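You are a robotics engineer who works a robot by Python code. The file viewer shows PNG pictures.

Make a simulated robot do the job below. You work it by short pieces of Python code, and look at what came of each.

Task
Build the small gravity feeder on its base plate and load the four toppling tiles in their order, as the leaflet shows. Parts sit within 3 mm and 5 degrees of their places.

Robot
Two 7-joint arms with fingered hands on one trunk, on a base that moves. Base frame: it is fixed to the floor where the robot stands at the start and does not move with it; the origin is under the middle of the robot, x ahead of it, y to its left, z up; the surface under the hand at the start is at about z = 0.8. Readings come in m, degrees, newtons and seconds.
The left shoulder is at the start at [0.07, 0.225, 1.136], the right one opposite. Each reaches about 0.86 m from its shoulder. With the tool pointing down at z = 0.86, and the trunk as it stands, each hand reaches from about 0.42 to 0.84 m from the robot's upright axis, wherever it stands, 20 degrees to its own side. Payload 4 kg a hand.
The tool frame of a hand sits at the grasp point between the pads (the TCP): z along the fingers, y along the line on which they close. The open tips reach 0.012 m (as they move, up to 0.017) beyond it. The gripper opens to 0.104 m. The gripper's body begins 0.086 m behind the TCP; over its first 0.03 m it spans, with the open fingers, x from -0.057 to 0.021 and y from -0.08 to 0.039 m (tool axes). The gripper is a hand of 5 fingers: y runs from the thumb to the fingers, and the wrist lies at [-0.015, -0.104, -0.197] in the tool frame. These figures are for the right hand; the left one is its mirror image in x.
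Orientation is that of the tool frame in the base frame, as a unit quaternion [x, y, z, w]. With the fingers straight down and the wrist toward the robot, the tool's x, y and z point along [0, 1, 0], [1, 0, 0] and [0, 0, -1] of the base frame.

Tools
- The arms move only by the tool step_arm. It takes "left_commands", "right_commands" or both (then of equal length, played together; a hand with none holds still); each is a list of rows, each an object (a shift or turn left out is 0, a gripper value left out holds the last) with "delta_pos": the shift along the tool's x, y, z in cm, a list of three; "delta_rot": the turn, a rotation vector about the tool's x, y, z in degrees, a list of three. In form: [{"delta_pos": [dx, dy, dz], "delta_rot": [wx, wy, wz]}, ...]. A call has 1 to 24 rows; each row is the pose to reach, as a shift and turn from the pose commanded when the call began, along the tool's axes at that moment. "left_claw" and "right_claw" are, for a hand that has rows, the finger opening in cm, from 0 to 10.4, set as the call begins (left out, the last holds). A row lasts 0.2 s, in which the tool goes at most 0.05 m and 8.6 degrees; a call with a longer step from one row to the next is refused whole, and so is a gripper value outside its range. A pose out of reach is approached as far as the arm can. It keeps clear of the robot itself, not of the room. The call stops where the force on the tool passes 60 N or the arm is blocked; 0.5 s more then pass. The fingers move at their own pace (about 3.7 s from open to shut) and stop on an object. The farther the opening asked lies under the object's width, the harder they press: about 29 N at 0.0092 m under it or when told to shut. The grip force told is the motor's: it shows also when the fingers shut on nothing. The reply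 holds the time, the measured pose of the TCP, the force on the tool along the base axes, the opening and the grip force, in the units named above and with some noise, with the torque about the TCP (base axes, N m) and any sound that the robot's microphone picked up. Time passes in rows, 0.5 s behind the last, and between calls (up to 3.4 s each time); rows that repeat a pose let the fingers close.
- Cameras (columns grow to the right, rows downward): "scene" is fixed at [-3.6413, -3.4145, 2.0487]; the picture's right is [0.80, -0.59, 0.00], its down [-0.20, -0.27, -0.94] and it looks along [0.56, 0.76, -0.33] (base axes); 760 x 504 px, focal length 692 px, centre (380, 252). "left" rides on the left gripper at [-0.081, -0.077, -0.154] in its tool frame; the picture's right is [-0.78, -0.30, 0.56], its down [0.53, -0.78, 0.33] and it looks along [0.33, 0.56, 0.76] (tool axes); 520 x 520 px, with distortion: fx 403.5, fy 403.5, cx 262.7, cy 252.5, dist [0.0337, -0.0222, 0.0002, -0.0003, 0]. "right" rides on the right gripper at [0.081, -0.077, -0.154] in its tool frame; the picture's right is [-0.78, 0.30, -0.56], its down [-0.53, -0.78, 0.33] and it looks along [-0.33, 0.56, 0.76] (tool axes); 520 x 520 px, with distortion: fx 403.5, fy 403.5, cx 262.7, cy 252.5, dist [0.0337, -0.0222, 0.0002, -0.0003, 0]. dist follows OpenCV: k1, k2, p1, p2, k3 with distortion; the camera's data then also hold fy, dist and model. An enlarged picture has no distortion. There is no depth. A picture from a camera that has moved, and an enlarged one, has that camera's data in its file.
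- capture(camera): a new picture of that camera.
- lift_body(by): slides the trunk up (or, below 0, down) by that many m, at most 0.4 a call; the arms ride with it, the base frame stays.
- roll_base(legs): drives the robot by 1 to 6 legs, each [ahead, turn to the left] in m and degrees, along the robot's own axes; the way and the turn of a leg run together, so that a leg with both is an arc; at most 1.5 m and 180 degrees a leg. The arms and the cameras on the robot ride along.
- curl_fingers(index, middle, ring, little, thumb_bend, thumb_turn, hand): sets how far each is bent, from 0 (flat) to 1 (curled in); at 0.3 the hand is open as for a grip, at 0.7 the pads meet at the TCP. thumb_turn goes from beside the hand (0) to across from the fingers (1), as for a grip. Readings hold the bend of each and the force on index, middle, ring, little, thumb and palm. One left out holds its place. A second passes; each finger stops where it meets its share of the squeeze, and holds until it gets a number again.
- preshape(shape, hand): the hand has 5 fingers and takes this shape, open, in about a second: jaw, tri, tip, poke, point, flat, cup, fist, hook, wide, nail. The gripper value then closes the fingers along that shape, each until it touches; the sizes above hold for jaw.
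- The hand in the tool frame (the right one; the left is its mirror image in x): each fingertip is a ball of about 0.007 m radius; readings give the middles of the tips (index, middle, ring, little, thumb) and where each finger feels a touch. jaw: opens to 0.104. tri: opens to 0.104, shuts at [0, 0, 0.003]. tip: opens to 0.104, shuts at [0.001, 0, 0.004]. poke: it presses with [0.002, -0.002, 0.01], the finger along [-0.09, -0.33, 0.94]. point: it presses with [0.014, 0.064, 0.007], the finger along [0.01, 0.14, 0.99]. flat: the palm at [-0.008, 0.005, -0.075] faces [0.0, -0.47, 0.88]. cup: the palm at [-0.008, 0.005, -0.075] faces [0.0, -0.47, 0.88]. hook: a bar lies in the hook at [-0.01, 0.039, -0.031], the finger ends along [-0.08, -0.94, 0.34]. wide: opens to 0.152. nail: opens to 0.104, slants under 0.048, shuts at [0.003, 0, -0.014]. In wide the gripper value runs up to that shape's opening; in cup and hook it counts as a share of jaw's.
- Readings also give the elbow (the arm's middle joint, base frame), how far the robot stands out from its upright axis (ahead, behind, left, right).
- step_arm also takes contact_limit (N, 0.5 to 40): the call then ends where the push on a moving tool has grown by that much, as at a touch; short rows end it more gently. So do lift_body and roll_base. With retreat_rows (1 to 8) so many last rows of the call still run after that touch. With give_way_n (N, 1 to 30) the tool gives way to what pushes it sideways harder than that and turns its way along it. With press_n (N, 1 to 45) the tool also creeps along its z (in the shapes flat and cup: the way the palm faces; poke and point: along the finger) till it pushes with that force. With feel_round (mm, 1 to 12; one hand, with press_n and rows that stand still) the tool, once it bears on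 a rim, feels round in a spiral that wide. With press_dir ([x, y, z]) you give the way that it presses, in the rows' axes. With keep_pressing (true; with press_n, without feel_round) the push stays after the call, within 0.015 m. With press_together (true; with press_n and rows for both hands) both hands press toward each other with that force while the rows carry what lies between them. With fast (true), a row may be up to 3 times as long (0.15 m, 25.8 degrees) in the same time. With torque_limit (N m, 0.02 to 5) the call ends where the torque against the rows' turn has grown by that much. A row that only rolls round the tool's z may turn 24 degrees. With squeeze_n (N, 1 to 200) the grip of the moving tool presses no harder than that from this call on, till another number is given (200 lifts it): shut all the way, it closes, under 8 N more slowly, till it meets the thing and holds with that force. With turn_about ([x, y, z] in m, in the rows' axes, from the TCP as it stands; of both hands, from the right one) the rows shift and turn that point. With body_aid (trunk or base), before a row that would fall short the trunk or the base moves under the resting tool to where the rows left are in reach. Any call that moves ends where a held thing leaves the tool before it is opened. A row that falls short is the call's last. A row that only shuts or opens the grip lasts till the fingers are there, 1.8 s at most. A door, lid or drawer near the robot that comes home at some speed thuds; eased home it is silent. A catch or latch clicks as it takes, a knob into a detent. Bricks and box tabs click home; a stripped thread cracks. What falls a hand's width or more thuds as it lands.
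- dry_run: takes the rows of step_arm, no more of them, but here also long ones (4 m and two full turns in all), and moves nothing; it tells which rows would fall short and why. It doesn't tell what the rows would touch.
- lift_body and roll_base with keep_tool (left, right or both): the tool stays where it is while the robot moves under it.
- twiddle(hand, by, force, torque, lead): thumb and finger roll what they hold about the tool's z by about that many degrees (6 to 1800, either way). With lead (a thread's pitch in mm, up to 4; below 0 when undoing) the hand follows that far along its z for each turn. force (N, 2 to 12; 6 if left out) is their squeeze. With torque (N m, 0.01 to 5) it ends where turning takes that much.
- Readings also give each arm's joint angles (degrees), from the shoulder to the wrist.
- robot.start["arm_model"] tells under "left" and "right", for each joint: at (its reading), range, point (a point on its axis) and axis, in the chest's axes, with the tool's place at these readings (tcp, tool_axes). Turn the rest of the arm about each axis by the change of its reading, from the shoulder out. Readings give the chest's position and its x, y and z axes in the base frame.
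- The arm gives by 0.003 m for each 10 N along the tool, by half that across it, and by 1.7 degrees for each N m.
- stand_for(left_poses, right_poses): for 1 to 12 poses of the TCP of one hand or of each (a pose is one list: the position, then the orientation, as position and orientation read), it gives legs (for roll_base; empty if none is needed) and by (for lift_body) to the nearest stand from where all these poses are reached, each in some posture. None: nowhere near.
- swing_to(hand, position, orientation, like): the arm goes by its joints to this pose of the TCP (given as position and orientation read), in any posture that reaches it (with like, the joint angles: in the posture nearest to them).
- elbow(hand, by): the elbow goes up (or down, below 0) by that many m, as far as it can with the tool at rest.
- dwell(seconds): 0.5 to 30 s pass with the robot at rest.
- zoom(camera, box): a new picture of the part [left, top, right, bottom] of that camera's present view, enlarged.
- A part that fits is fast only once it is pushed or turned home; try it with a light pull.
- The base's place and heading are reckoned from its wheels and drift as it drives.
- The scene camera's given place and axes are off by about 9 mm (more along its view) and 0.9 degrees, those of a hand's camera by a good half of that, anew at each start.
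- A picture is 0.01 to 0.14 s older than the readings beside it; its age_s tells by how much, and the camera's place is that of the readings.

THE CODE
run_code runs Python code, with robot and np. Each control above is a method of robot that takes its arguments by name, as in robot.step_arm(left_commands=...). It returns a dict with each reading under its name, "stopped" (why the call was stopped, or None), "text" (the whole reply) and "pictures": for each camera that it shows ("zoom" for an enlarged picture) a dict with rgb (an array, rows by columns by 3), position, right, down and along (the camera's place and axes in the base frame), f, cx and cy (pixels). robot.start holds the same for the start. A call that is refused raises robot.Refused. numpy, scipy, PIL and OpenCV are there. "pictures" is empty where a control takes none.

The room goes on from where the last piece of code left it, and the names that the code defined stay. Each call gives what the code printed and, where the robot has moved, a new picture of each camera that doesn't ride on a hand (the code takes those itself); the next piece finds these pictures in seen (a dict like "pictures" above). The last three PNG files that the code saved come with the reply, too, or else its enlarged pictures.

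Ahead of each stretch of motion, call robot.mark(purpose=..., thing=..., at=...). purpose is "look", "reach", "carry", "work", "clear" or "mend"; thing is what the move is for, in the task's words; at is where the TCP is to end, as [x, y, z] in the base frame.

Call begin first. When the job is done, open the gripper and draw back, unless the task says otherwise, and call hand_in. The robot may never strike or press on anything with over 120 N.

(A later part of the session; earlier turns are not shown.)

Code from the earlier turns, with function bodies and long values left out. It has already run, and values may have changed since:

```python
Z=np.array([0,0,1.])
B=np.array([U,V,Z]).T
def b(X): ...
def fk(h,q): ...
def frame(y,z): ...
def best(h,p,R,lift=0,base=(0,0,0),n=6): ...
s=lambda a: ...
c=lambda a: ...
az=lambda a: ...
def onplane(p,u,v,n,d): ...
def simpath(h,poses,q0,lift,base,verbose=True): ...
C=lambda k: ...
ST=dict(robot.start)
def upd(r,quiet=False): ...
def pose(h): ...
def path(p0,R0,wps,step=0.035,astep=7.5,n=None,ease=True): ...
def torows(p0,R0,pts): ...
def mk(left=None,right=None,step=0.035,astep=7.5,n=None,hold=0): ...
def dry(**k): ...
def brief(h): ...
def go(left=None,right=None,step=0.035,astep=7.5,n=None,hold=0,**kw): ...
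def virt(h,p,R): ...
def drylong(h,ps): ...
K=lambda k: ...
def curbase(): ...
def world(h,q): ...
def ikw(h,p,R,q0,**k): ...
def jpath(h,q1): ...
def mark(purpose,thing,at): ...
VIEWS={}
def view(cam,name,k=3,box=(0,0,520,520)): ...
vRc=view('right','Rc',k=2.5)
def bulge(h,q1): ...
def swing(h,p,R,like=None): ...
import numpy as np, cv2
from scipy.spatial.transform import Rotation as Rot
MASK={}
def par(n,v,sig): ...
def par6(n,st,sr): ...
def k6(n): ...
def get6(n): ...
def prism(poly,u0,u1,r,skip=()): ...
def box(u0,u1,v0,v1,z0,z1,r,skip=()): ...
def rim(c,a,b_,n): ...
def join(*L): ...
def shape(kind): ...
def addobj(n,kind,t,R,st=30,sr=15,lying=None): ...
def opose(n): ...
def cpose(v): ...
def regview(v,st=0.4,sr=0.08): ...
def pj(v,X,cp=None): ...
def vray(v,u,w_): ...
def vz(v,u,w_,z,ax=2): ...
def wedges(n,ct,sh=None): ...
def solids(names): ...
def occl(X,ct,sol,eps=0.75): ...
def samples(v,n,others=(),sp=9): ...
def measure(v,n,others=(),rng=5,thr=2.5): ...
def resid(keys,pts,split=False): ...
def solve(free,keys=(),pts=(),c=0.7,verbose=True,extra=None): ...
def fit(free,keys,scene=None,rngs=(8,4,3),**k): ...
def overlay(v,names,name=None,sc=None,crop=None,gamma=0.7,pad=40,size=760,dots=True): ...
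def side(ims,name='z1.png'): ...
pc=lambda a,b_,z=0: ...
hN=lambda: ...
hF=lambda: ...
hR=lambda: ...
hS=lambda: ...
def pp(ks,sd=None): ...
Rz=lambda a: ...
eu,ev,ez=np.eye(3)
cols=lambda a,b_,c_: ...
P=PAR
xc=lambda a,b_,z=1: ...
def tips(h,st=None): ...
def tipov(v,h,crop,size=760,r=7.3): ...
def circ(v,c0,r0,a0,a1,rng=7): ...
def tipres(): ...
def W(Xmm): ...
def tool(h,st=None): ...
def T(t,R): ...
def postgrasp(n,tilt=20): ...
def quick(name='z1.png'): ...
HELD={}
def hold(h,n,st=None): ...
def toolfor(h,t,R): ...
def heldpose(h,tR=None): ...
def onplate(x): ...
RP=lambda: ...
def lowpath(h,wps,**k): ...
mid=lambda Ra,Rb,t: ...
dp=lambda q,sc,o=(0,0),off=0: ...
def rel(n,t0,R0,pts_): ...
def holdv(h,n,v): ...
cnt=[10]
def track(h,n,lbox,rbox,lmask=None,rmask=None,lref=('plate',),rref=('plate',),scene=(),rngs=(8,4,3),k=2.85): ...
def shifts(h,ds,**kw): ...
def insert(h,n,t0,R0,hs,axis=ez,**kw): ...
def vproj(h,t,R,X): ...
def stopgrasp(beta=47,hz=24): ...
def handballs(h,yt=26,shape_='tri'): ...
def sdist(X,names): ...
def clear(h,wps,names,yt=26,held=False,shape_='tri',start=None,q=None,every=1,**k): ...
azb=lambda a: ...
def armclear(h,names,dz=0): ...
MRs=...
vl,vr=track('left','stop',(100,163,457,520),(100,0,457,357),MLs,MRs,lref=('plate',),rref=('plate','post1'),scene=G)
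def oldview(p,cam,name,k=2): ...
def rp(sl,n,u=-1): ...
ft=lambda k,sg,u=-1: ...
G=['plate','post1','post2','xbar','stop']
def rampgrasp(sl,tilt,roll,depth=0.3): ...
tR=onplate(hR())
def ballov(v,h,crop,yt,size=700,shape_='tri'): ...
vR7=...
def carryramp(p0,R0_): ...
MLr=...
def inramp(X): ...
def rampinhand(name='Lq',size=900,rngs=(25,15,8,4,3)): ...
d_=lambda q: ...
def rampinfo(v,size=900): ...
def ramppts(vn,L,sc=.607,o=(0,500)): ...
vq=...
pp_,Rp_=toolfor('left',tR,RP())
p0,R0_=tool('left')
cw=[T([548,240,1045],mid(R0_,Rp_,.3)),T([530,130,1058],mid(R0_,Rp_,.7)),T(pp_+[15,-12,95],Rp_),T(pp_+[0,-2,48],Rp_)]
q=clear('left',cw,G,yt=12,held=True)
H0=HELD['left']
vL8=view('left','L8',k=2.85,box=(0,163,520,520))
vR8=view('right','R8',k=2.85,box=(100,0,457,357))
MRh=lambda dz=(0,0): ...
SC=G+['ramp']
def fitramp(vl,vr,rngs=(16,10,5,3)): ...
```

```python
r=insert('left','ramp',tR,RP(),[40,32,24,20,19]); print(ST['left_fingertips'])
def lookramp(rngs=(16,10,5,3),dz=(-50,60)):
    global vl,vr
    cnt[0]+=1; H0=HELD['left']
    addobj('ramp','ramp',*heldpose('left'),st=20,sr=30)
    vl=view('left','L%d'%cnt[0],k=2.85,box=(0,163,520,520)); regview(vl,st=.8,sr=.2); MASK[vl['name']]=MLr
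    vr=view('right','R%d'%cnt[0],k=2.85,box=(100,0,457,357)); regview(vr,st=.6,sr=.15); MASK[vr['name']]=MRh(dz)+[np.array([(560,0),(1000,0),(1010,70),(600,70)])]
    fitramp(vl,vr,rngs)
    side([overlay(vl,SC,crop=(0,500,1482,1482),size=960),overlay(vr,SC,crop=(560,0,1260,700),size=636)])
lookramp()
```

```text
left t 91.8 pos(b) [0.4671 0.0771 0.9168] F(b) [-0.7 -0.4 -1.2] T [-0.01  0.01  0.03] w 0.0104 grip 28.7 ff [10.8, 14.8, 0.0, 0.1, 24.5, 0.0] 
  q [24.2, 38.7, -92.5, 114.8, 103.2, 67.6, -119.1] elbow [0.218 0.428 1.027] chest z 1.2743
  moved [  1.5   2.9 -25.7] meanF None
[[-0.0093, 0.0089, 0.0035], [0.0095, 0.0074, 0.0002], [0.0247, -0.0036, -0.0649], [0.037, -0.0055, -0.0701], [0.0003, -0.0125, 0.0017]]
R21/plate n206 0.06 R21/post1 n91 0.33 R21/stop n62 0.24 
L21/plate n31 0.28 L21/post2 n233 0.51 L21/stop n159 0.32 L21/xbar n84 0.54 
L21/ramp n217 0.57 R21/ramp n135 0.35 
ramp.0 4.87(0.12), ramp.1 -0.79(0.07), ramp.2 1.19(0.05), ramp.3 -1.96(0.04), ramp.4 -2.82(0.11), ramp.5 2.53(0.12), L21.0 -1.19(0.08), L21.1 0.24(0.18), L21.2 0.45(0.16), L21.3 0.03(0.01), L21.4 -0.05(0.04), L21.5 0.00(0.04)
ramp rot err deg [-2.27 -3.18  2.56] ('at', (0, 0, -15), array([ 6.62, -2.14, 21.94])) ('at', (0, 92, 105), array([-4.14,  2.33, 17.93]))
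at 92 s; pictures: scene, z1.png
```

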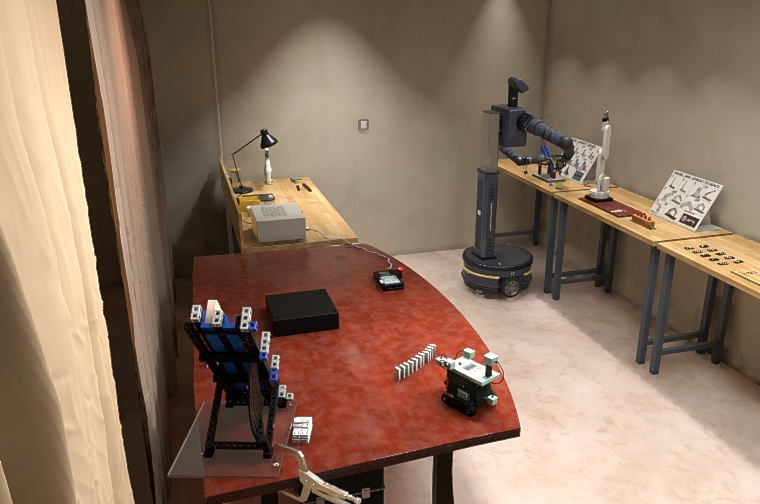

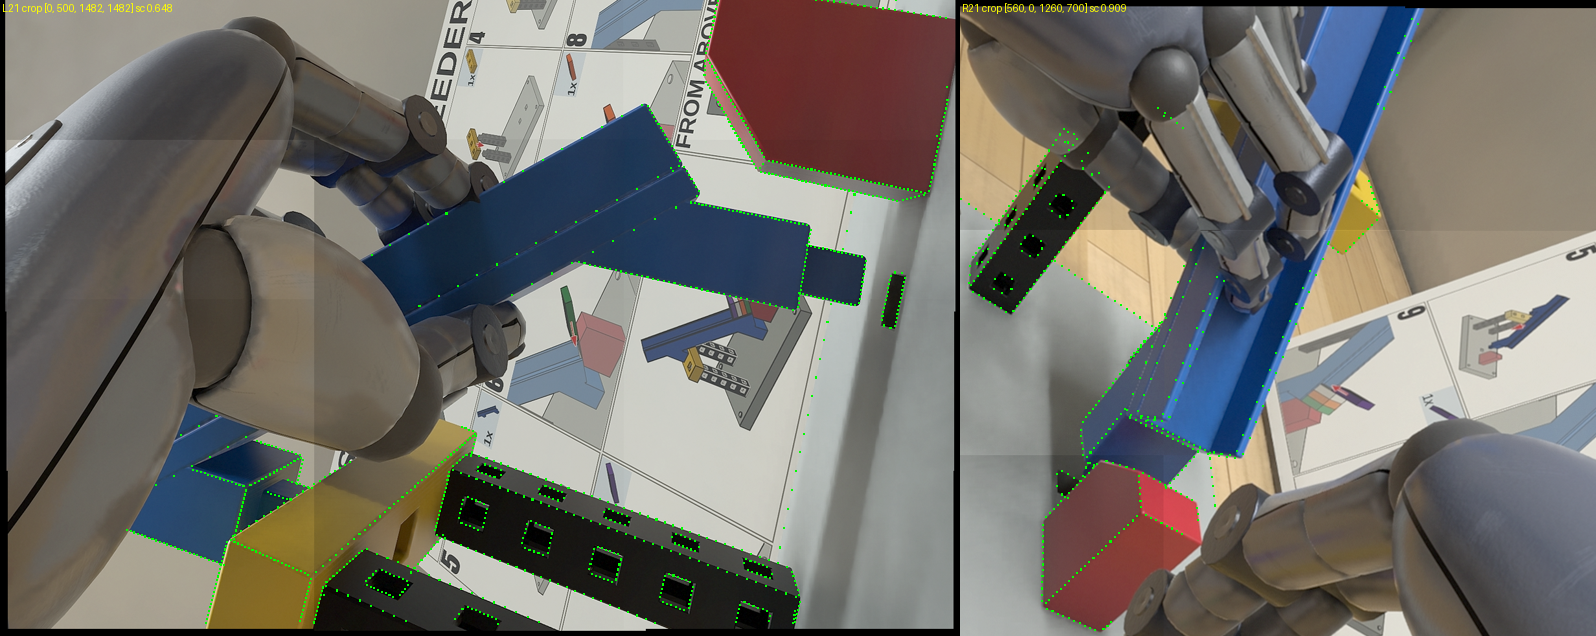

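```python
hold('left','ramp'); lookramp(); print(robot.capture(camera='left')['text'])
```

```text
R22/plate n208 0.07 R22/post1 n91 0.34 R22/stop n62 0.21 
L22/plate n30 0.28 L22/post2 n233 0.52 L22/stop n159 0.31 L22/xbar n84 0.54 
L22/ramp n217 0.60 R22/ramp n134 0.34 
ramp.0 -0.02(0.12), ramp.1 -0.02(0.07), ramp.2 0.00(0.05), ramp.3 -0.01(0.04), ramp.4 0.02(0.11), ramp.5 -0.01(0.12), L22.0 -1.18(0.08), L22.1 0.21(0.18), L22.2 0.42(0.16), L22.3 0.02(0.01), L22.4 -0.06(0.04), L22.5 0.01(0.04)
ramp rot err deg [-2.29 -3.16  2.55] ('at', (0, 0, -15), array([ 6.6 , -2.16, 21.94])) ('at', (0, 92, 105), array([-4.12,  2.34, 17.91]))
taken
at 92 s; pictures: z1.png
```

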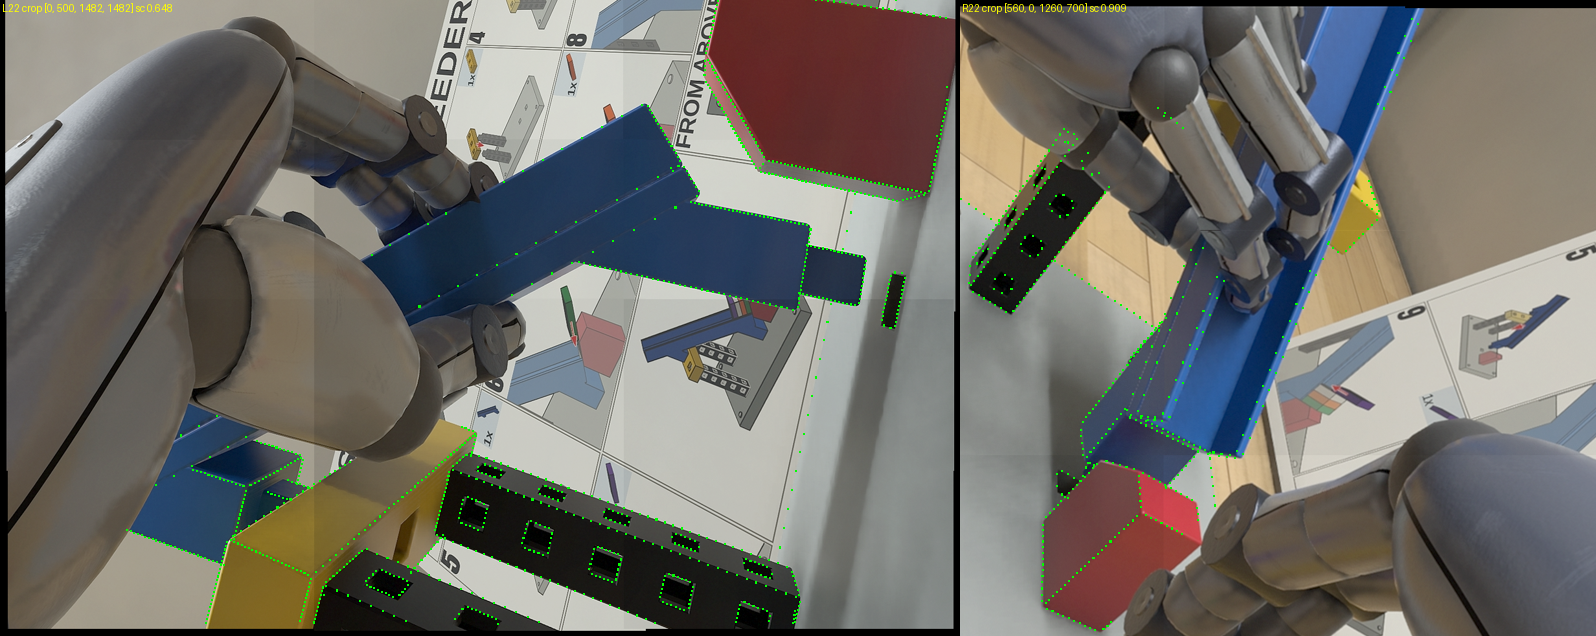

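```python
def smooth(h,n,t0,R0,N=6,**kw):
    hold(h,n); p0,R0_=tool(h); p1,R1_=toolfor(h,t0,R0); ts=0.5-0.5*np.cos(np.pi*np.arange(1,N+1)/N)
    r=upd(robot.step_arm(**{h+'_commands':torows(*pose(h),[T(p0+(p1-p0)*t,mid(R0_,R1_,min(t,1))) for t in ts])},**kw)); brief(h); return r
r=smooth('left','ramp',tR+ez*18.5,RP()); print(ST['left_fingertips'])
lookramp()
```

```text
left t 93.3 pos(b) [0.466  0.0762 0.9149] F(b) [-0.8 -0.6 -1.1] T [-0.05 -0.02  0.  ] w 0.0109 grip 28.6 ff [10.4, 14.9, 0.0, 0.0, 24.3, 0.1] 
  q [25.6, 40.5, -92.6, 117.3, 107.9, 64.1, -122.4] elbow [0.218 0.439 1.035] chest z 1.2743
[[-0.0093, 0.0089, 0.0035], [0.009, 0.0077, -0.0001], [0.0247, -0.0036, -0.0649], [0.037, -0.0055, -0.0701], [0.0003, -0.0125, 0.0017]]
R23/plate n204 0.06 R23/post1 n92 0.33 R23/stop n62 0.23 
L23/plate n33 0.33 L23/post2 n242 0.46 L23/stop n166 0.32 L23/xbar n83 0.62 
L23/ramp n225 0.52 R23/ramp n147 0.37 
ramp.0 -0.67(0.12), ramp.1 0.85(0.06), ramp.2 -0.64(0.05), ramp.3 0.55(0.04), ramp.4 0.75(0.11), ramp.5 -0.74(0.11), L23.0 -0.63(0.07), L23.1 0.36(0.19), L23.2 0.06(0.18), L23.3 -0.02(0.01), L23.4 -0.11(0.05), L23.5 -0.04(0.05)
ramp rot err deg [ 0.83  0.68 -0.74] ('at', (0, 0, -15), array([-1.38,  1.68, 18.  ])) ('at', (0, 92, 105), array([ 1.23, -0.09, 19.3 ]))
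at 93 s; pictures: scene, z1.png
```

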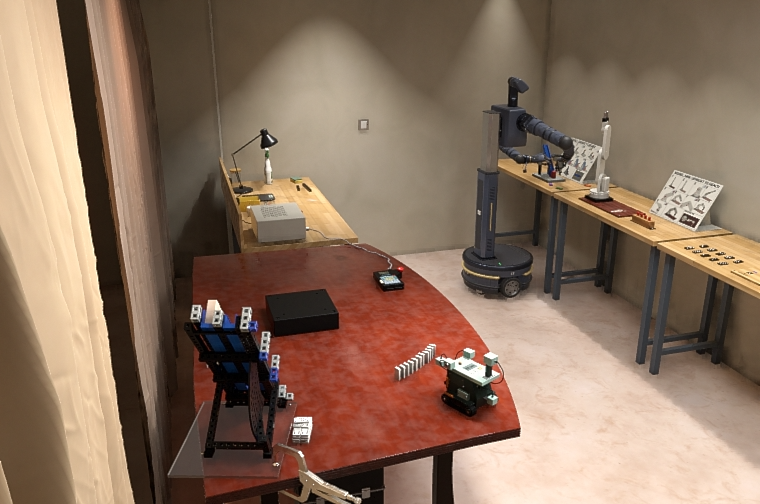

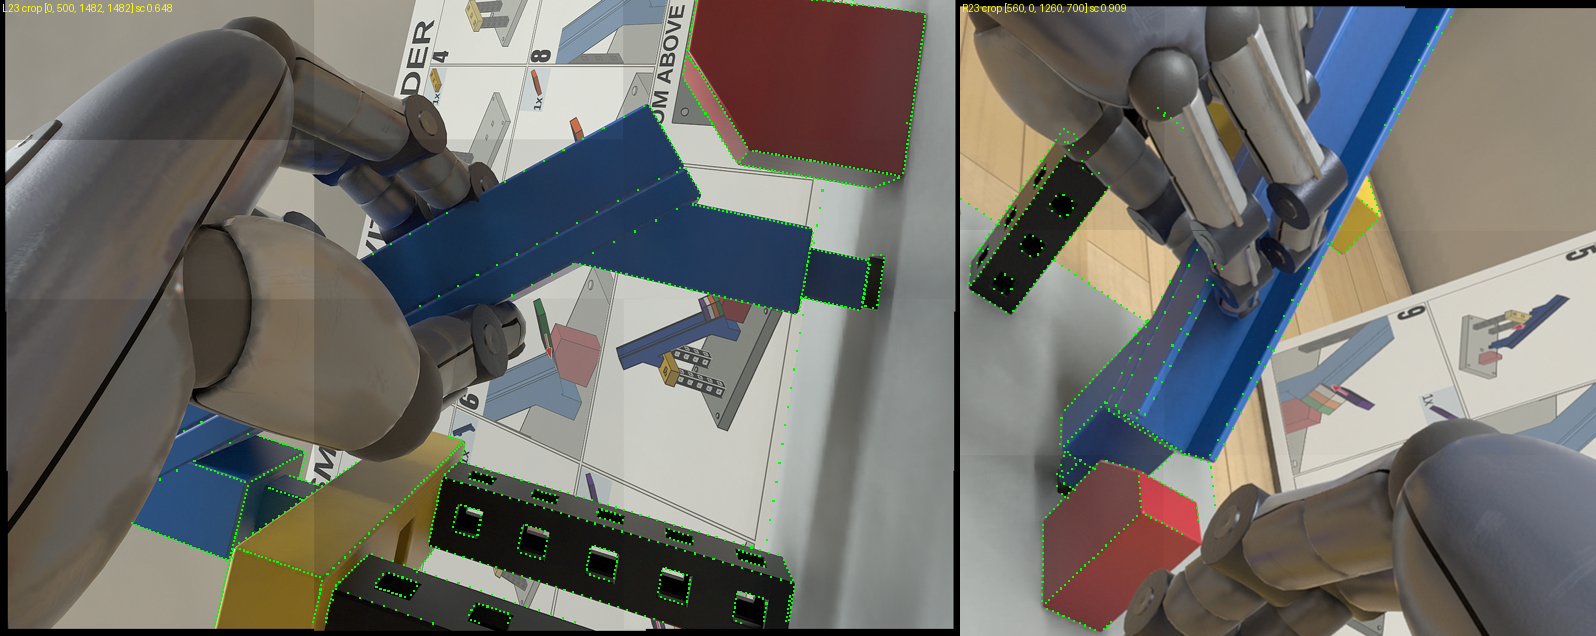

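```python
r=smooth('left','ramp',tR+ez*16.5,RP(),N=4); print(ST['left_fingertips'])
lookramp(rngs=(10,5,3))
```

```text
left t 94.3 pos(b) [0.4675 0.076  0.9126] F(b) [ 0.4  0.  -0.9] T [-0.04  0.01  0.03] w 0.0109 grip 28.9 ff [10.3, 14.9, 0.0, 0.0, 24.1, 0.0] 
  q [25.1, 39.9, -92.5, 116.5, 107.0, 64.7, -121.5] elbow [0.219 0.437 1.035] chest z 1.2743
[[-0.0093, 0.0089, 0.0035], [0.009, 0.0077, -0.0001], [0.0247, -0.0036, -0.0649], [0.037, -0.0055, -0.0701], [0.0003, -0.0125, 0.0017]]
R24/plate n203 0.06 R24/post1 n88 0.33 R24/stop n62 0.23 
L24/plate n31 0.31 L24/post2 n239 0.43 L24/stop n165 0.30 L24/xbar n88 0.58 
L24/ramp n215 0.49 R24/ramp n142 0.36 
ramp.0 -1.68(0.12), ramp.1 -0.77(0.06), ramp.2 0.30(0.05), ramp.3 -0.05(0.04), ramp.4 0.07(0.11), ramp.5 0.08(0.11), L24.0 -0.79(0.07), L24.1 -0.66(0.18), L24.2 0.77(0.17), L24.3 0.02(0.01), L24.4 0.02(0.04), L24.5 -0.13(0.04)
ramp rot err deg [ 0.15  0.44 -0.21] ('at', (0, 0, -15), array([-0.86, -0.27, 16.25])) ('at', (0, 92, 105), array([ 0.39, -0.58, 16.48]))
at 94 s; pictures: scene, z1.png
```

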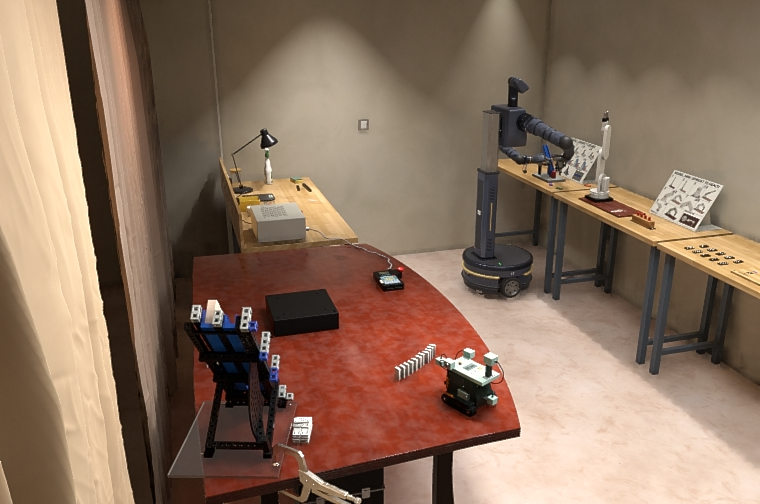

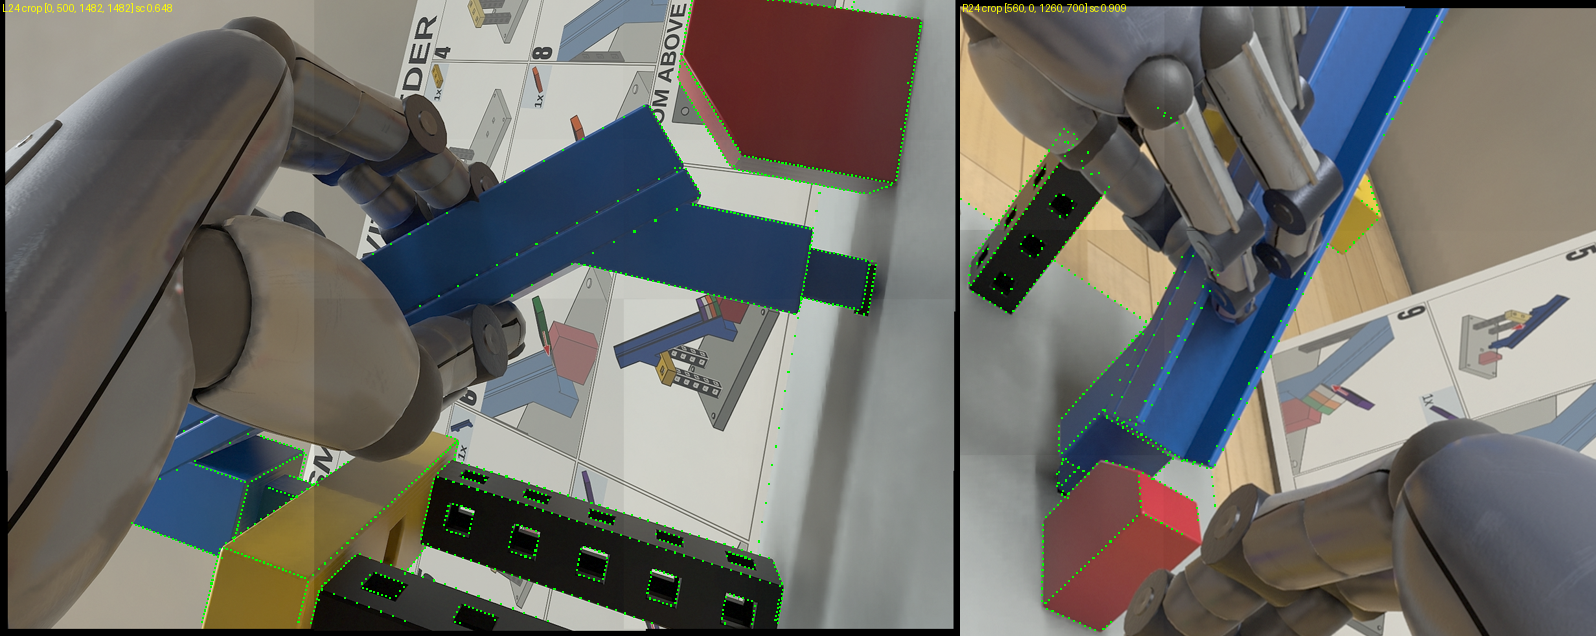

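```python
r=insert('left','ramp',tR,RP(),[16.1,15.7,15.0,14.2,13.2,12,10.5,8.5,6,3.5,1.5,0,-1,-2],contact_limit=4); print(ST['left_fingertips'])
lookramp(rngs=(14,8,5,3),dz=(-75,90))
```

```text
STOPPED: stopped in row 14 (left hand): the force on the tool changed by as much as was asked; the commanded pose now lies on the row's line, as far along as the tool got
left t 98.0 pos(b) [0.4671 0.0762 0.8964] F(b) [0.1 0.  1.2] T [-0.01 -0.05  0.02] w 0.0108 grip 29.4 ff [9.7, 15.9, 0.0, 0.0, 23.9, 0.0] 
  q [24.2, 39.0, -92.8, 112.7, 104.1, 64.7, -118.1] elbow [0.217 0.432 1.029] chest z 1.2742
  moved [ -0.4   0.2 -16.2] meanF None
stopped in row 14 (left hand): the force on the tool changed by as much as was asked; the commanded pose now lies on the row's line, as far along as the tool got
[[-0.0093, 0.0089, 0.0035], [0.009, 0.0077, -0.0001], [0.0247, -0.0036, -0.0649], [0.037, -0.0055, -0.0701], [0.0, -0.0121, 0.0012]]
R25/plate n201 0.07 R25/post1 n69 0.34 R25/stop n62 0.27 
L25/plate n39 0.59 L25/post2 n238 0.56 L25/stop n148 0.34 L25/xbar n88 0.55 
L25/ramp n141 0.50 R25/ramp n127 0.25 
ramp.0 0.85(0.13), ramp.1 0.43(0.08), ramp.2 -0.12(0.07), ramp.3 0.06(0.06), ramp.4 -0.02(0.12), ramp.5 -0.13(0.15), L25.0 -0.56(0.08), L25.1 -0.27(0.16), L25.2 0.83(0.09), L25.3 0.09(0.02), L25.4 0.04(0.03), L25.5 -0.08(0.04)
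ramp rot err deg [ 0.04 -0.1  -0.29] ('at', (0, 0, -15), array([0.46, 0.1 , 0.01])) ('at', (0, 92, 105), array([0.71, 0.01, 0.08]))
at 98 s; pictures: scene, z1.png
```

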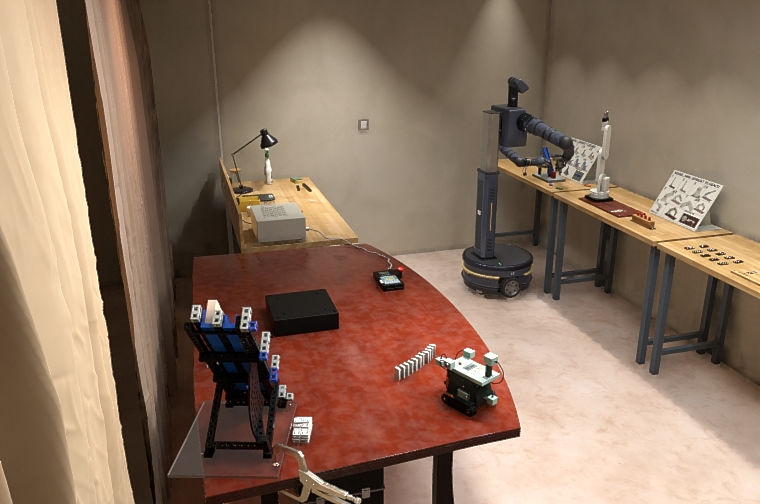

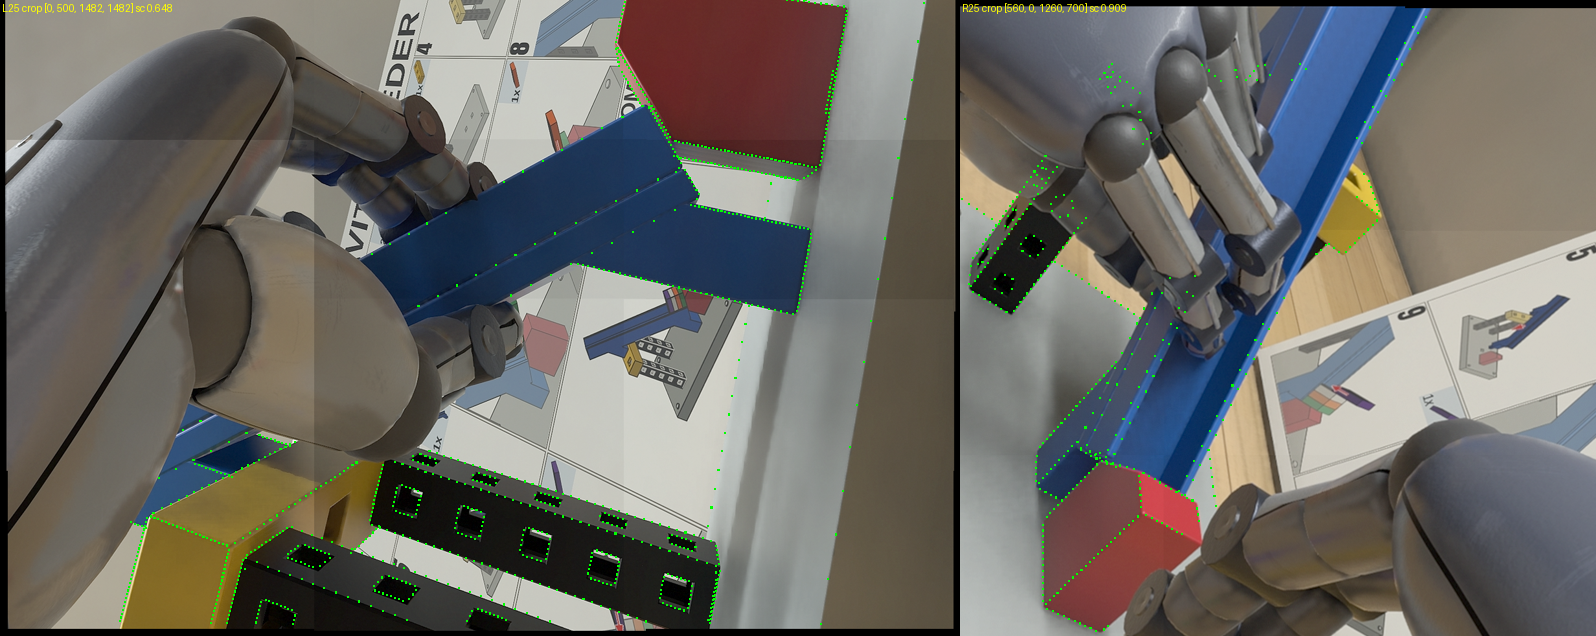

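```python
tz=P['tz']
def addtile(n,v,a,b_):
    A,B_=vz(v,*a,tz+8),vz(v,*b_,tz+8); d=B_-A; 
    if d@azb(100)<0: d=-d
    addobj(n,'tile',(A+B_)/2,Rz(np.degrees(np.arctan2(d[1],d[0]))-90),lying=lambda:P['tt']/2); print(n,(A+B_)/2,np.linalg.norm(d))
vL13=VIEWS['L13']
addtile('purple',vR7,dp((946,685),.691,(0,0),760),dp((1029,577),.691,(0,0),760))
addtile('green',vL13,dp((660,521),.744,(460,460)),dp((692,560),.744,(460,460)))
addtile('orange',vRc,np.array((682-520,347))*2.5,np.array((713-520,347))*2.5)
addtile('white',vRc,np.array((735-520,302))*2.5,np.array((754.5-520,322))*2.5)
TL=['green','orange','white','purple']
TK=[('R7','purple'),('L13','purple'),('L5','purple'),('R5','purple'),('L13','green'),('L5','green'),('Rc','green'),('R7','green'),('Rc','orange'),('L13','orange'),('L5','orange'),('L3','orange'),('Rc','white')]
sd=fit(sum([k6(n) for n in TL],[])+['tw','tl','tt'],TK,rngs=(8,5,3,3)); pp(['tw','tl','tt'],sd)
for n in TL: t,R=opose(n); print(n,t,np.degrees(np.arctan2(R[1,1],R[0,1])))
side([overlay(VIEWS[a],[n],size=300,pad=15) for a,n in [('R7','purple'),('L13','green'),('L5','green'),('Rc','orange'),('Rc','white')]])
```

```text
purple [ 384.8482 -106.4537  807.9035] 47.55238634832498
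green [ 387.4061 -220.4078  807.9035] 23.58223745048832
orange [ 624.4101 -211.2796  807.9035] 46.38425280266497
white [ 719.1569 -218.8076  807.9035] 44.65193979890441
R7/purple n59 0.31 L13/purple n56 0.36 L5/purple n42 0.59 R5/purple n82 0.06 L13/green n20 0.32 L5/green n12 0.67 Rc/green n4 0.31 R7/green n2 0.20 Rc/orange n33 0.30 L13/orange n26 0.26 L5/orange n21 0.18 L3/orange n33 0.27 Rc/white n27 0.37 
tw 23.54(0.10), tl 48.25(0.10), tt 8.27(0.09)
green [ 389.1971 -222.4323  804.0386] 28.9312738354616
orange [ 624.1685 -210.6289  804.0386] 142.55945830542413
white [ 719.8037 -219.4513  804.0386] 100.8543852916117
purple [ 384.8004 -106.4498  804.0386] 67.73671832845284
at 98 s; pictures: z1.png
```

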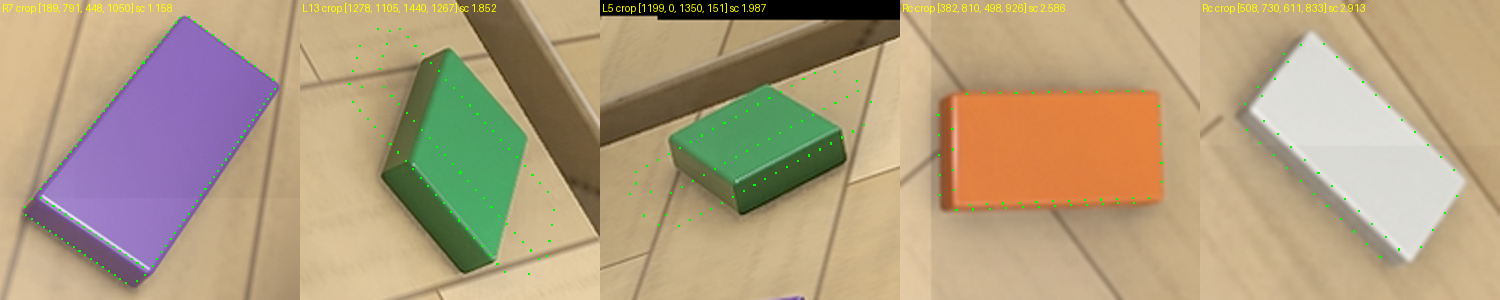

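```python
addobj('green','tile',(389,-222,804),Rz(29),lying=lambda:P['tt']/2)
tc=lambda a,b_:(a*12,b_*24,4)
solve(k6('green'),pts=[('L13','green',tc(*k),dp(q,1.852,(1278,1105),300)) for k,q in [((1,-1),(449,47)),((-1,-1),(528,139)),((-1,1),(495,261)),((1,1),(411,161))]],c=20)
fit(k6('green'),[k for k in TK if k[1]=='green'],rngs=(5,3)); t,R=opose('green'); print(t,np.degrees(np.arctan2(R[1,1],R[0,1])))
def tilegrasp(n,gam=30,hz=10.6):
    t,R=opose(n); Rg=frame(R[:,0],R[:,1]*s(gam)-ez*c(gam)); p=t-R[:,1]*(9+3.3*s(gam)); p[2]=P['tz']+hz; return p,Rg
def slot(i):
    t,R=opose('ramp'); tt=R@[0,c(50),s(50)]; nn=R@[0,-s(50),c(50)]; o=t+R@[0,P['rov'],P['roz']]
    ts,Rs=opose('stop'); s0=(ts+Rs@[0,(P['s1']+P['s2'])/2,(P['sh1']+P['sh2'])/2]-o)@tt
    return o+tt*(s0+0.1+4+8*i)+nn*24,cols(R[:,0],-nn,tt)
print(slot(0))
G=['plate','post1','post2','xbar','stop','ramp']
pg,Rg=tilegrasp('green'); p0,R0_=tool('right')
rw=[T(pg-Rg[:,2]*30,Rg)]
q=clear('right',rw+[T(pg,Rg)],G+['purple'],yt=27,shape_='tip',every=3); print(q)
hold('right','green',dict(right_position=W(pg),right_orientation=Rot.from_matrix(B@Rg).as_quat()))
def tilecarry(i,p0,R0_):
    t,R=slot(i); ph,Rh=toolfor('right',t-R[:,1]*23+R[:,2]*5,R)
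    m=(p0+ph)/2; m[2]=885
    return [T(p0+ez*22,R0_),T(m,mid(R0_,Rh,.55)),T(ph+[0,-22,8],Rh),T(ph,Rh)]
cw=tilecarry(0,pg,Rg)+[T(*toolfor('right',*slot(0)))]
q=clear('right',cw,G,yt=22,shape_='tip',held=True,start=T(pg,Rg),q=q,every=2); print(q)
drylong('right',rw+[T(pg,Rg)]+cw);
pl0,Rl0=tool('left'); plw=np.array([350,110,915.]); lw=[T(pl0-Rl0[:,2]*35,Rl0),T(plw,Rl0)]
clear('left',lw,G,yt=32,step=.015); r=dry(left=lw,right=rw)
```

```text
[[0.3, -0.1], [0.3, -0.5], [0.1, 0.4], [-0.6, 0.0]]
L13/green n39 0.26 L5/green n27 0.52 Rc/green n15 0.62 R7/green n32 0.06 
[ 387.4132 -222.1669  804.0386] 115.62443137802065
(array([469.8815,  19.4203, 867.9252]), array([[ 0.9999,  0.0103,  0.0062],
       [-0.0119,  0.7665,  0.6421],
       [ 0.0018, -0.6421,  0.7666]]))
[ 421. -158.  906.] mg 24   | hand: bench 88, purple 96 | arm: white arm 129
[ 414. -222.  892.] mg 28   | hand: bench 75, purple 106 | arm: white arm 126
[ 403. -243.  859.] mg 32   | hand: bench 46, purple 100 | arm: white arm 127
[ 392. -232.  811.] mg 36   | hand: bench -1, purple 76 | arm: bench 131
[ 21.3123  75.8778 -73.017  108.17   121.4351 -10.9267 -33.5677]
[ 392. -232.  829.] mg 33   | hand: bench 18, white arm 159 | arm: white arm 141 | part: bench 18
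[ 405. -192.  864.] mg 17   | hand: bench 53, plate 132 | arm: white arm 162 | part: bench 46
[ 430. -117.  884.] mg 11   | hand: bench 73, plate 79 | arm: white arm 146 | part: plate 60
[459. -56. 902.] mg 18   | hand: stop 27, plate 70 | arm: stop 154 | part: stop 17
[470.   6. 895.] mg 7   | hand: stop 10, ramp 19 | arm: stop 124 | part: ramp 2
[470.  15. 880.] mg 9   | hand: stop 1, ramp 3 | arm: ramp 112 | part: ramp -0
[  38.7232   13.8828  -77.3325  110.1092    2.5354 -105.9346   73.5976]
every row is in reach
right 
[461.  75. 900.] mg 30   | hand: ramp -3, post1 24 | arm: bench 95
[447.  73. 907.] mg 28   | hand: ramp 12, post1 27 | arm: bench 106
[435.  72. 910.] mg 26   | hand: ramp 15, post1 30 | arm: bench 115
[422.  73. 912.] mg 25   | hand: ramp 20, post1 31 | arm: bench 122
[409.  76. 913.] mg 24   | hand: ramp 28, post1 32 | arm: bench 130
[396.  80. 914.] mg 23   | hand: ramp 37, post1 37 | arm: bench 138
[383.  87. 914.] mg 22   | hand: xbar 42, post1 44 | arm: bench 147
[370.  95. 915.] mg 21   | hand: xbar 51, post1 53 | arm: bench 156
[357. 105. 915.] mg 20   | hand: xbar 54, post1 64 | arm: bench 166
[350. 110. 915.] mg 20   | hand: xbar 55, post1 65 | arm: bench 170
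[9, 9] every row is in reach
left fingertips at the last pose, as now bent (base frame): [[0.365, -0.03, 0.912], [0.37, -0.019, 0.925], [0.318, 0.012, 0.956], [0.317, 0.021, 0.966], [0.365, -0.007, 0.907]]
right fingertips at the last pose, as now bent (base frame): [[0.319, -0.354, 0.837], [0.321, -0.37, 0.828], [0.288, -0.417, 0.872], [0.288, -0.431, 0.871], [0.259, -0.369, 0.833]]
at 98 s; pictures: scene
```

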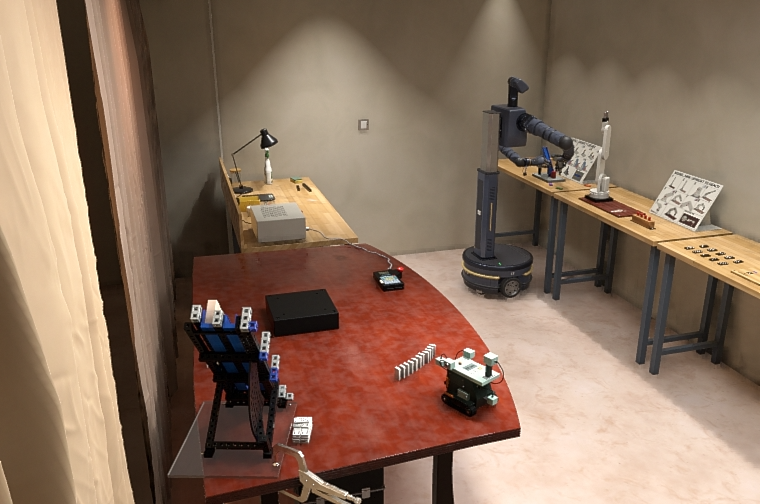

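```python
mark('clear','blue ramp',W(plw))
r=shifts('left',[(0,0,.2),(0,0,.3),(0,0,.4)],left_claw=4.8); print(inramp(tips('left')).tolist())
if ST['left_width']>0.043:
    mark('reach','green tile',W(pg))
    upd(robot.preshape(shape='tip',hand='right')); print(ST['right_fingertips'])
    pl0,Rl0=tool('left'); lw=[T(pl0-Rl0[:,2]*35,Rl0),T(plw,Rl0)]
    go(left=lw,right=rw,right_claw=3.8,n=12); print(ST['right_fingertips']); print(tips('right'))
    vL9=view('left','L9',k=2.85,box=(163,0,520,520)); regview(vL9,st=.8,sr=.2)
    vR9=view('right','R9',k=2.85,box=(0,163,357,520)); regview(vR9,st=.6,sr=.15)
    side([overlay(vL9,G,crop=(460,0,1482,1482),size=640),overlay(vR9,['green'],crop=(0,460,1022,1482),size=900)])
```

```text
left t 100.0 pos(b) [0.4663 0.0748 0.8961] F(b) [0.4 0.3 0.4] T [-0.   -0.02  0.03] w 0.0465 grip 0.1 ff [0.0, 0.0, 0.0, 0.0, 0.1, 0.1] 
  q [24.2, 39.0, -92.8, 112.9, 104.3, 64.6, -118.4] elbow [0.217 0.432 1.029] chest z 1.2743
  moved [-0.8 -1.4 -0.3] meanF None
[[49.4, 27.2, 24.8], [67.1, 28.3, 29.5], [98.3, 12.9, -35.7], [110.8, 14.2, -38.5], [61.0, -31.5, 3.6]]
[[0.0003, 0.0567, 0.0022], [-0.0093, -0.0023, -0.0415], [-0.0254, -0.0077, -0.0567], [-0.0374, -0.0086, -0.0627], [0.0004, -0.0594, 0.0025]]
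left t 104.1 pos(b) [0.3506 0.1113 0.9147] F(b) [-0.6  0.5  0. ] T [ 0.    0.02 -0.01] w 0.0465 grip 0.0 ff [0.0, 0.0, 0.0, 0.1, 0.1, 0.1] 
  q [13.4, 47.8, -100.7, 124.2, 90.0, 74.1, -120.7] elbow [0.157 0.469 1.044] chest z 1.2743
  err mm [ 0.6  1.3 -0.3] deg [-0.  0.  0.]
right t 104.1 pos(b) [ 0.3979 -0.2462  0.8361] F(b) [0.2 0.2 0.3] T [ 0.03 -0.01 -0.02] w 0.039 grip 0.2 ff [0.1, 0.1, 0.0, 0.1, 0.0, 0.0] 
  q [31.4, 80.2, -81.6, 110.5, 129.0, -11.8, -38.0] elbow [ 0.175 -0.537  1.214] chest z 1.2743
  err mm [-0.6 -0.9 -0.4] deg [-0.1   0.09 -0.14]
left joints allow a turn about the tool's z of: [40.0, -190.0]
right joints allow a turn about the tool's z of: [0.0, -170.0]
[[0.0002, 0.0267, 0.004], [-0.0088, -0.004, -0.047], [-0.0245, -0.0068, -0.0544], [-0.0374, -0.0086, -0.0627], [-0.0003, -0.026, 0.003]]
[[ 421.0483 -232.7152  832.6749]
 [ 407.7258 -275.9089  872.4406]
 [ 412.6387 -292.7296  871.0213]
 [ 417.608  -307.3336  871.7774]
 [ 373.8793 -256.2329  833.4082]]
at 104 s; pictures: scene, z1.png
```

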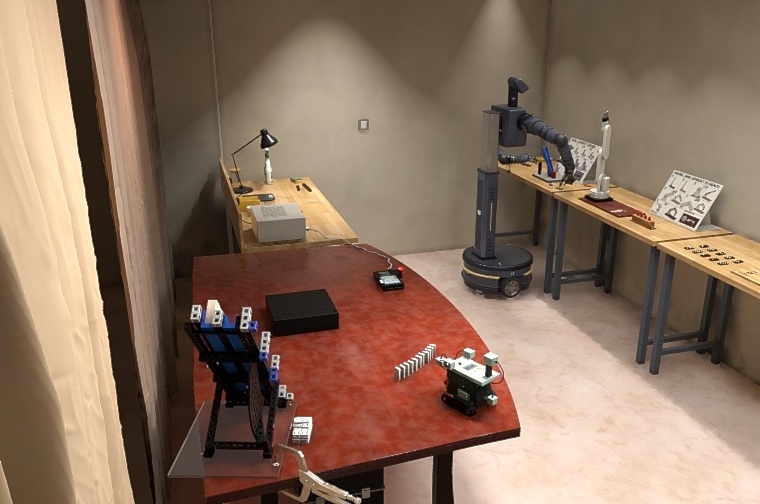

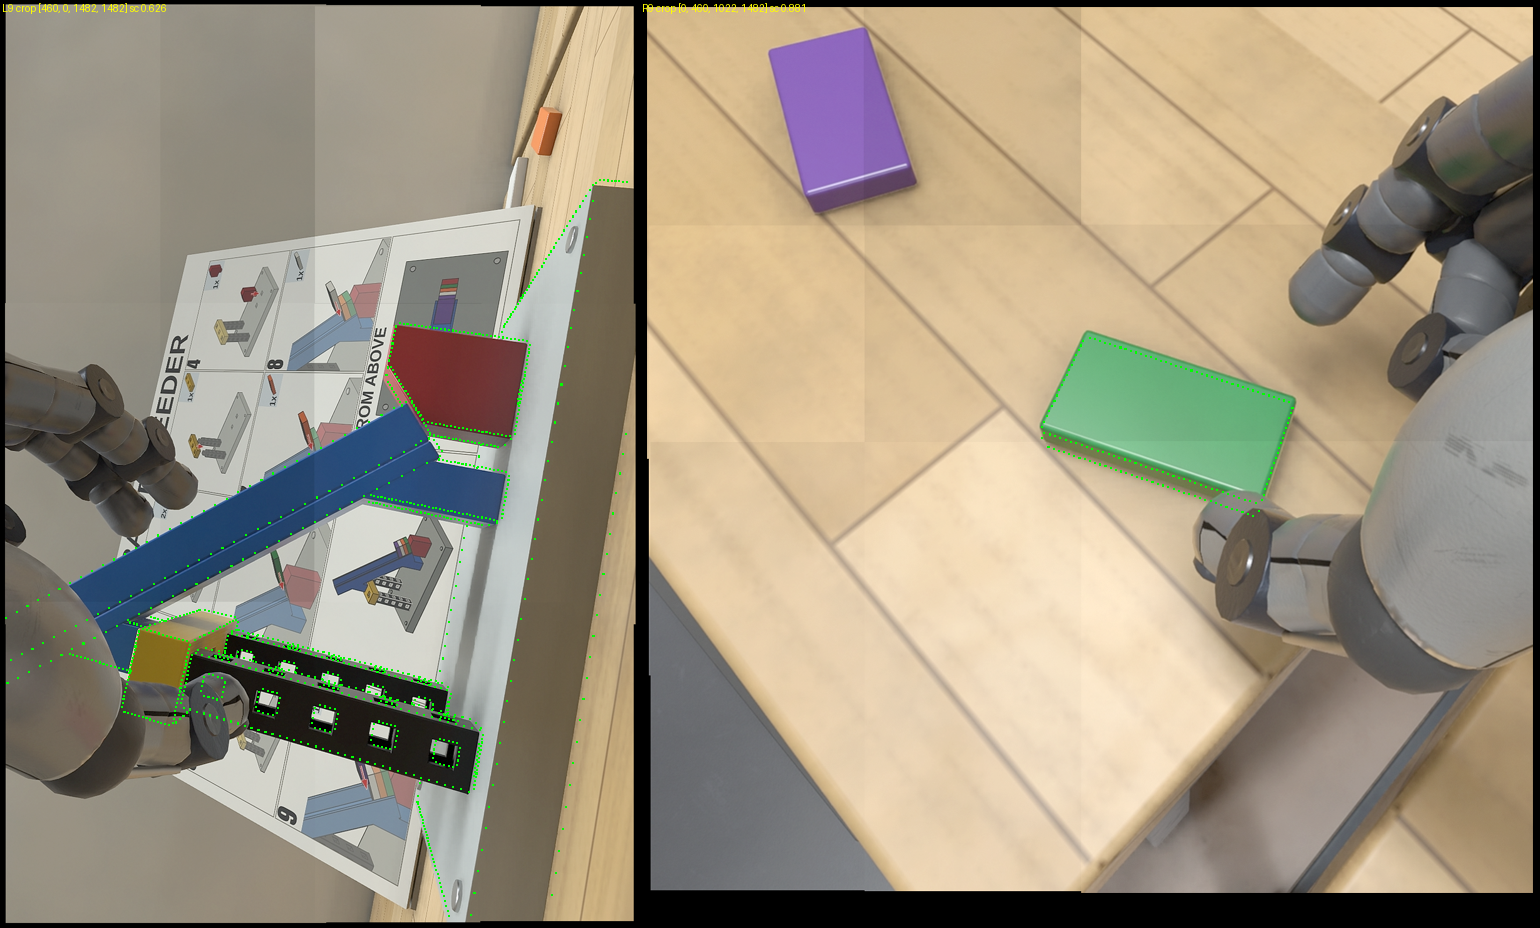

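```python
MRt=[dp([(1540,300),(1400,400),(1360,510),(1290,510),(1250,488),(1215,492),(1190,530),(1195,590),(1230,630),(1420,700),(1540,700)],.881,(0,460),640)]
def refit_tile(n,v):
    MASK[v['name']]=MRt; addobj(n,'tile',*opose(n),st=3,sr=3,lying=lambda:P['tt']/2); fit(k6(n),[(v['name'],n)],rngs=(14,8,4,3)); pp(k6(n))
refit_tile('green',vR9)
def tiledown(n):
    pg,Rg=tilegrasp(n); p,R=pose('right')
    pts_=[T(pg-Rg[:,2]*d,Rg) for d in (24,18,12,6,3)]+[T(pg+ez*d,Rg) for d in (1.5,.5,-.4,-1.2,-2)]
    r=upd(robot.step_arm(right_commands=torows(p,R,pts_),contact_limit=2.5)); brief('right'); print(tool('right')[0]-pg, ST['right_fingertips'][0],ST['right_fingertips'][4],r.get('right_touch')); print(tips('right')[[0,4]])
tiledown('green')
vq=view('right','Rq',k=2.85,box=(140,240,323,423)); regview(vq); overlay(vq,['green'],'z1.png',size=600,crop=(399,684,920,1205));
```

```text
R9/green n77 0.11 
green.0 1.16, green.1 1.39, green.2 0.00, green.3 0.00, green.4 -0.00, green.5 0.00
STOPPED: stopped in row 8 (right hand): the force on the tool changed by as much as was asked; the commanded pose now lies on the row's line, as far along as the tool got
right t 106.3 pos(b) [ 0.3936 -0.2309  0.8126] F(b) [0.3 0.5 0.3] T [-0.02  0.02 -0.02] w 0.0396 grip 0.0 ff [0.0, 0.1, 0.1, 0.0, 0.6, 0.0] 
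  q [30.1, 76.4, -83.0, 108.6, 126.6, -9.0, -37.2] elbow [ 0.184 -0.53   1.194] chest z 1.2743
[ 0.4311 -0.5191  2.0965] [0.0002, 0.0267, 0.004] [0.0, -0.0266, 0.0036] [None, None, None, None, [-0.0043, -0.029, 0.0109]]
[[ 416.7299 -217.3907  809.1533]
 [ 368.8505 -240.8106  809.5557]]
at 106 s; pictures: scene, z1.png
```

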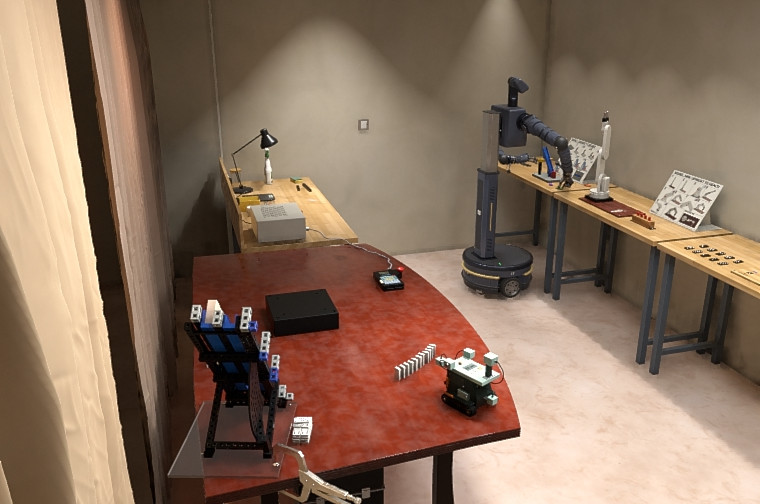

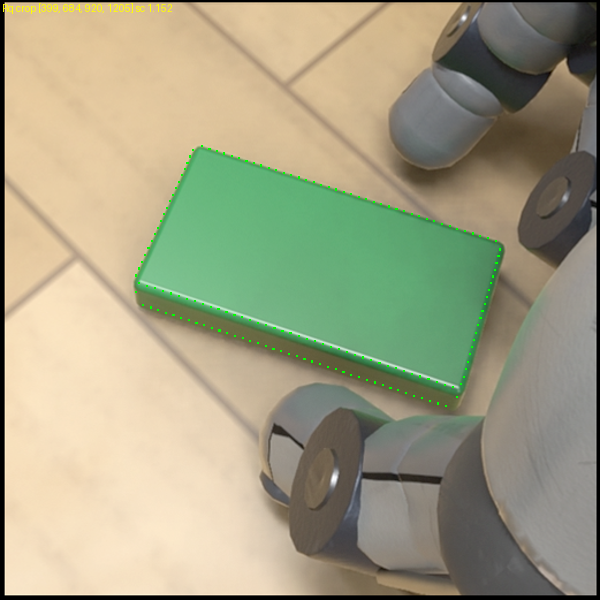

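```python
def tileclose():
    R=pose('right')[1]; row=dict(delta_pos=[0,0,0],delta_rot=[0,0,0])
    r=upd(robot.step_arm(right_commands=[row]*2,right_claw=0.0,squeeze_n=6,press_n=3,press_dir=[float(x) for x in R.T@-Z])); brief('right'); print(ST['right_fingertips'][0],ST['right_fingertips'][4],r.get('right_touch')); print(tips('right')[[0,4]])
    for l in r['text'].split('\n'):
        if not l.startswith(('left','right','t:','trunk','robot x','stands','chest')): print(l)
tileclose()
vq=view('right','Rq',k=2.85,box=(140,240,323,423)); regview(vq); overlay(vq,['green'],'z1.png',size=600,crop=(399,684,920,1205));
```

```text
right t 108.0 pos(b) [ 0.3939 -0.2295  0.8117] F(b) [-0.1 -0.3  1.1] T [0.02 0.02 0.03] w 0.0228 grip 2.9 ff [2.4, 0.0, 0.0, 0.0, 3.8, 0.0] 
  q [28.0, 76.3, -80.7, 108.4, 128.6, -9.5, -39.5] elbow [ 0.182 -0.525  1.194] chest z 1.2744
[-0.0007, 0.0185, 0.0035] [0.0011, -0.0176, 0.0031] [[0.0001, 0.0114, 0.0045], None, None, None, [-0.0019, -0.0151, 0.0074]]
[[ 410.0435 -220.4789  808.3819]
 [ 376.9133 -234.891   809.5173]]
at 108 s; pictures: scene, z1.png
```

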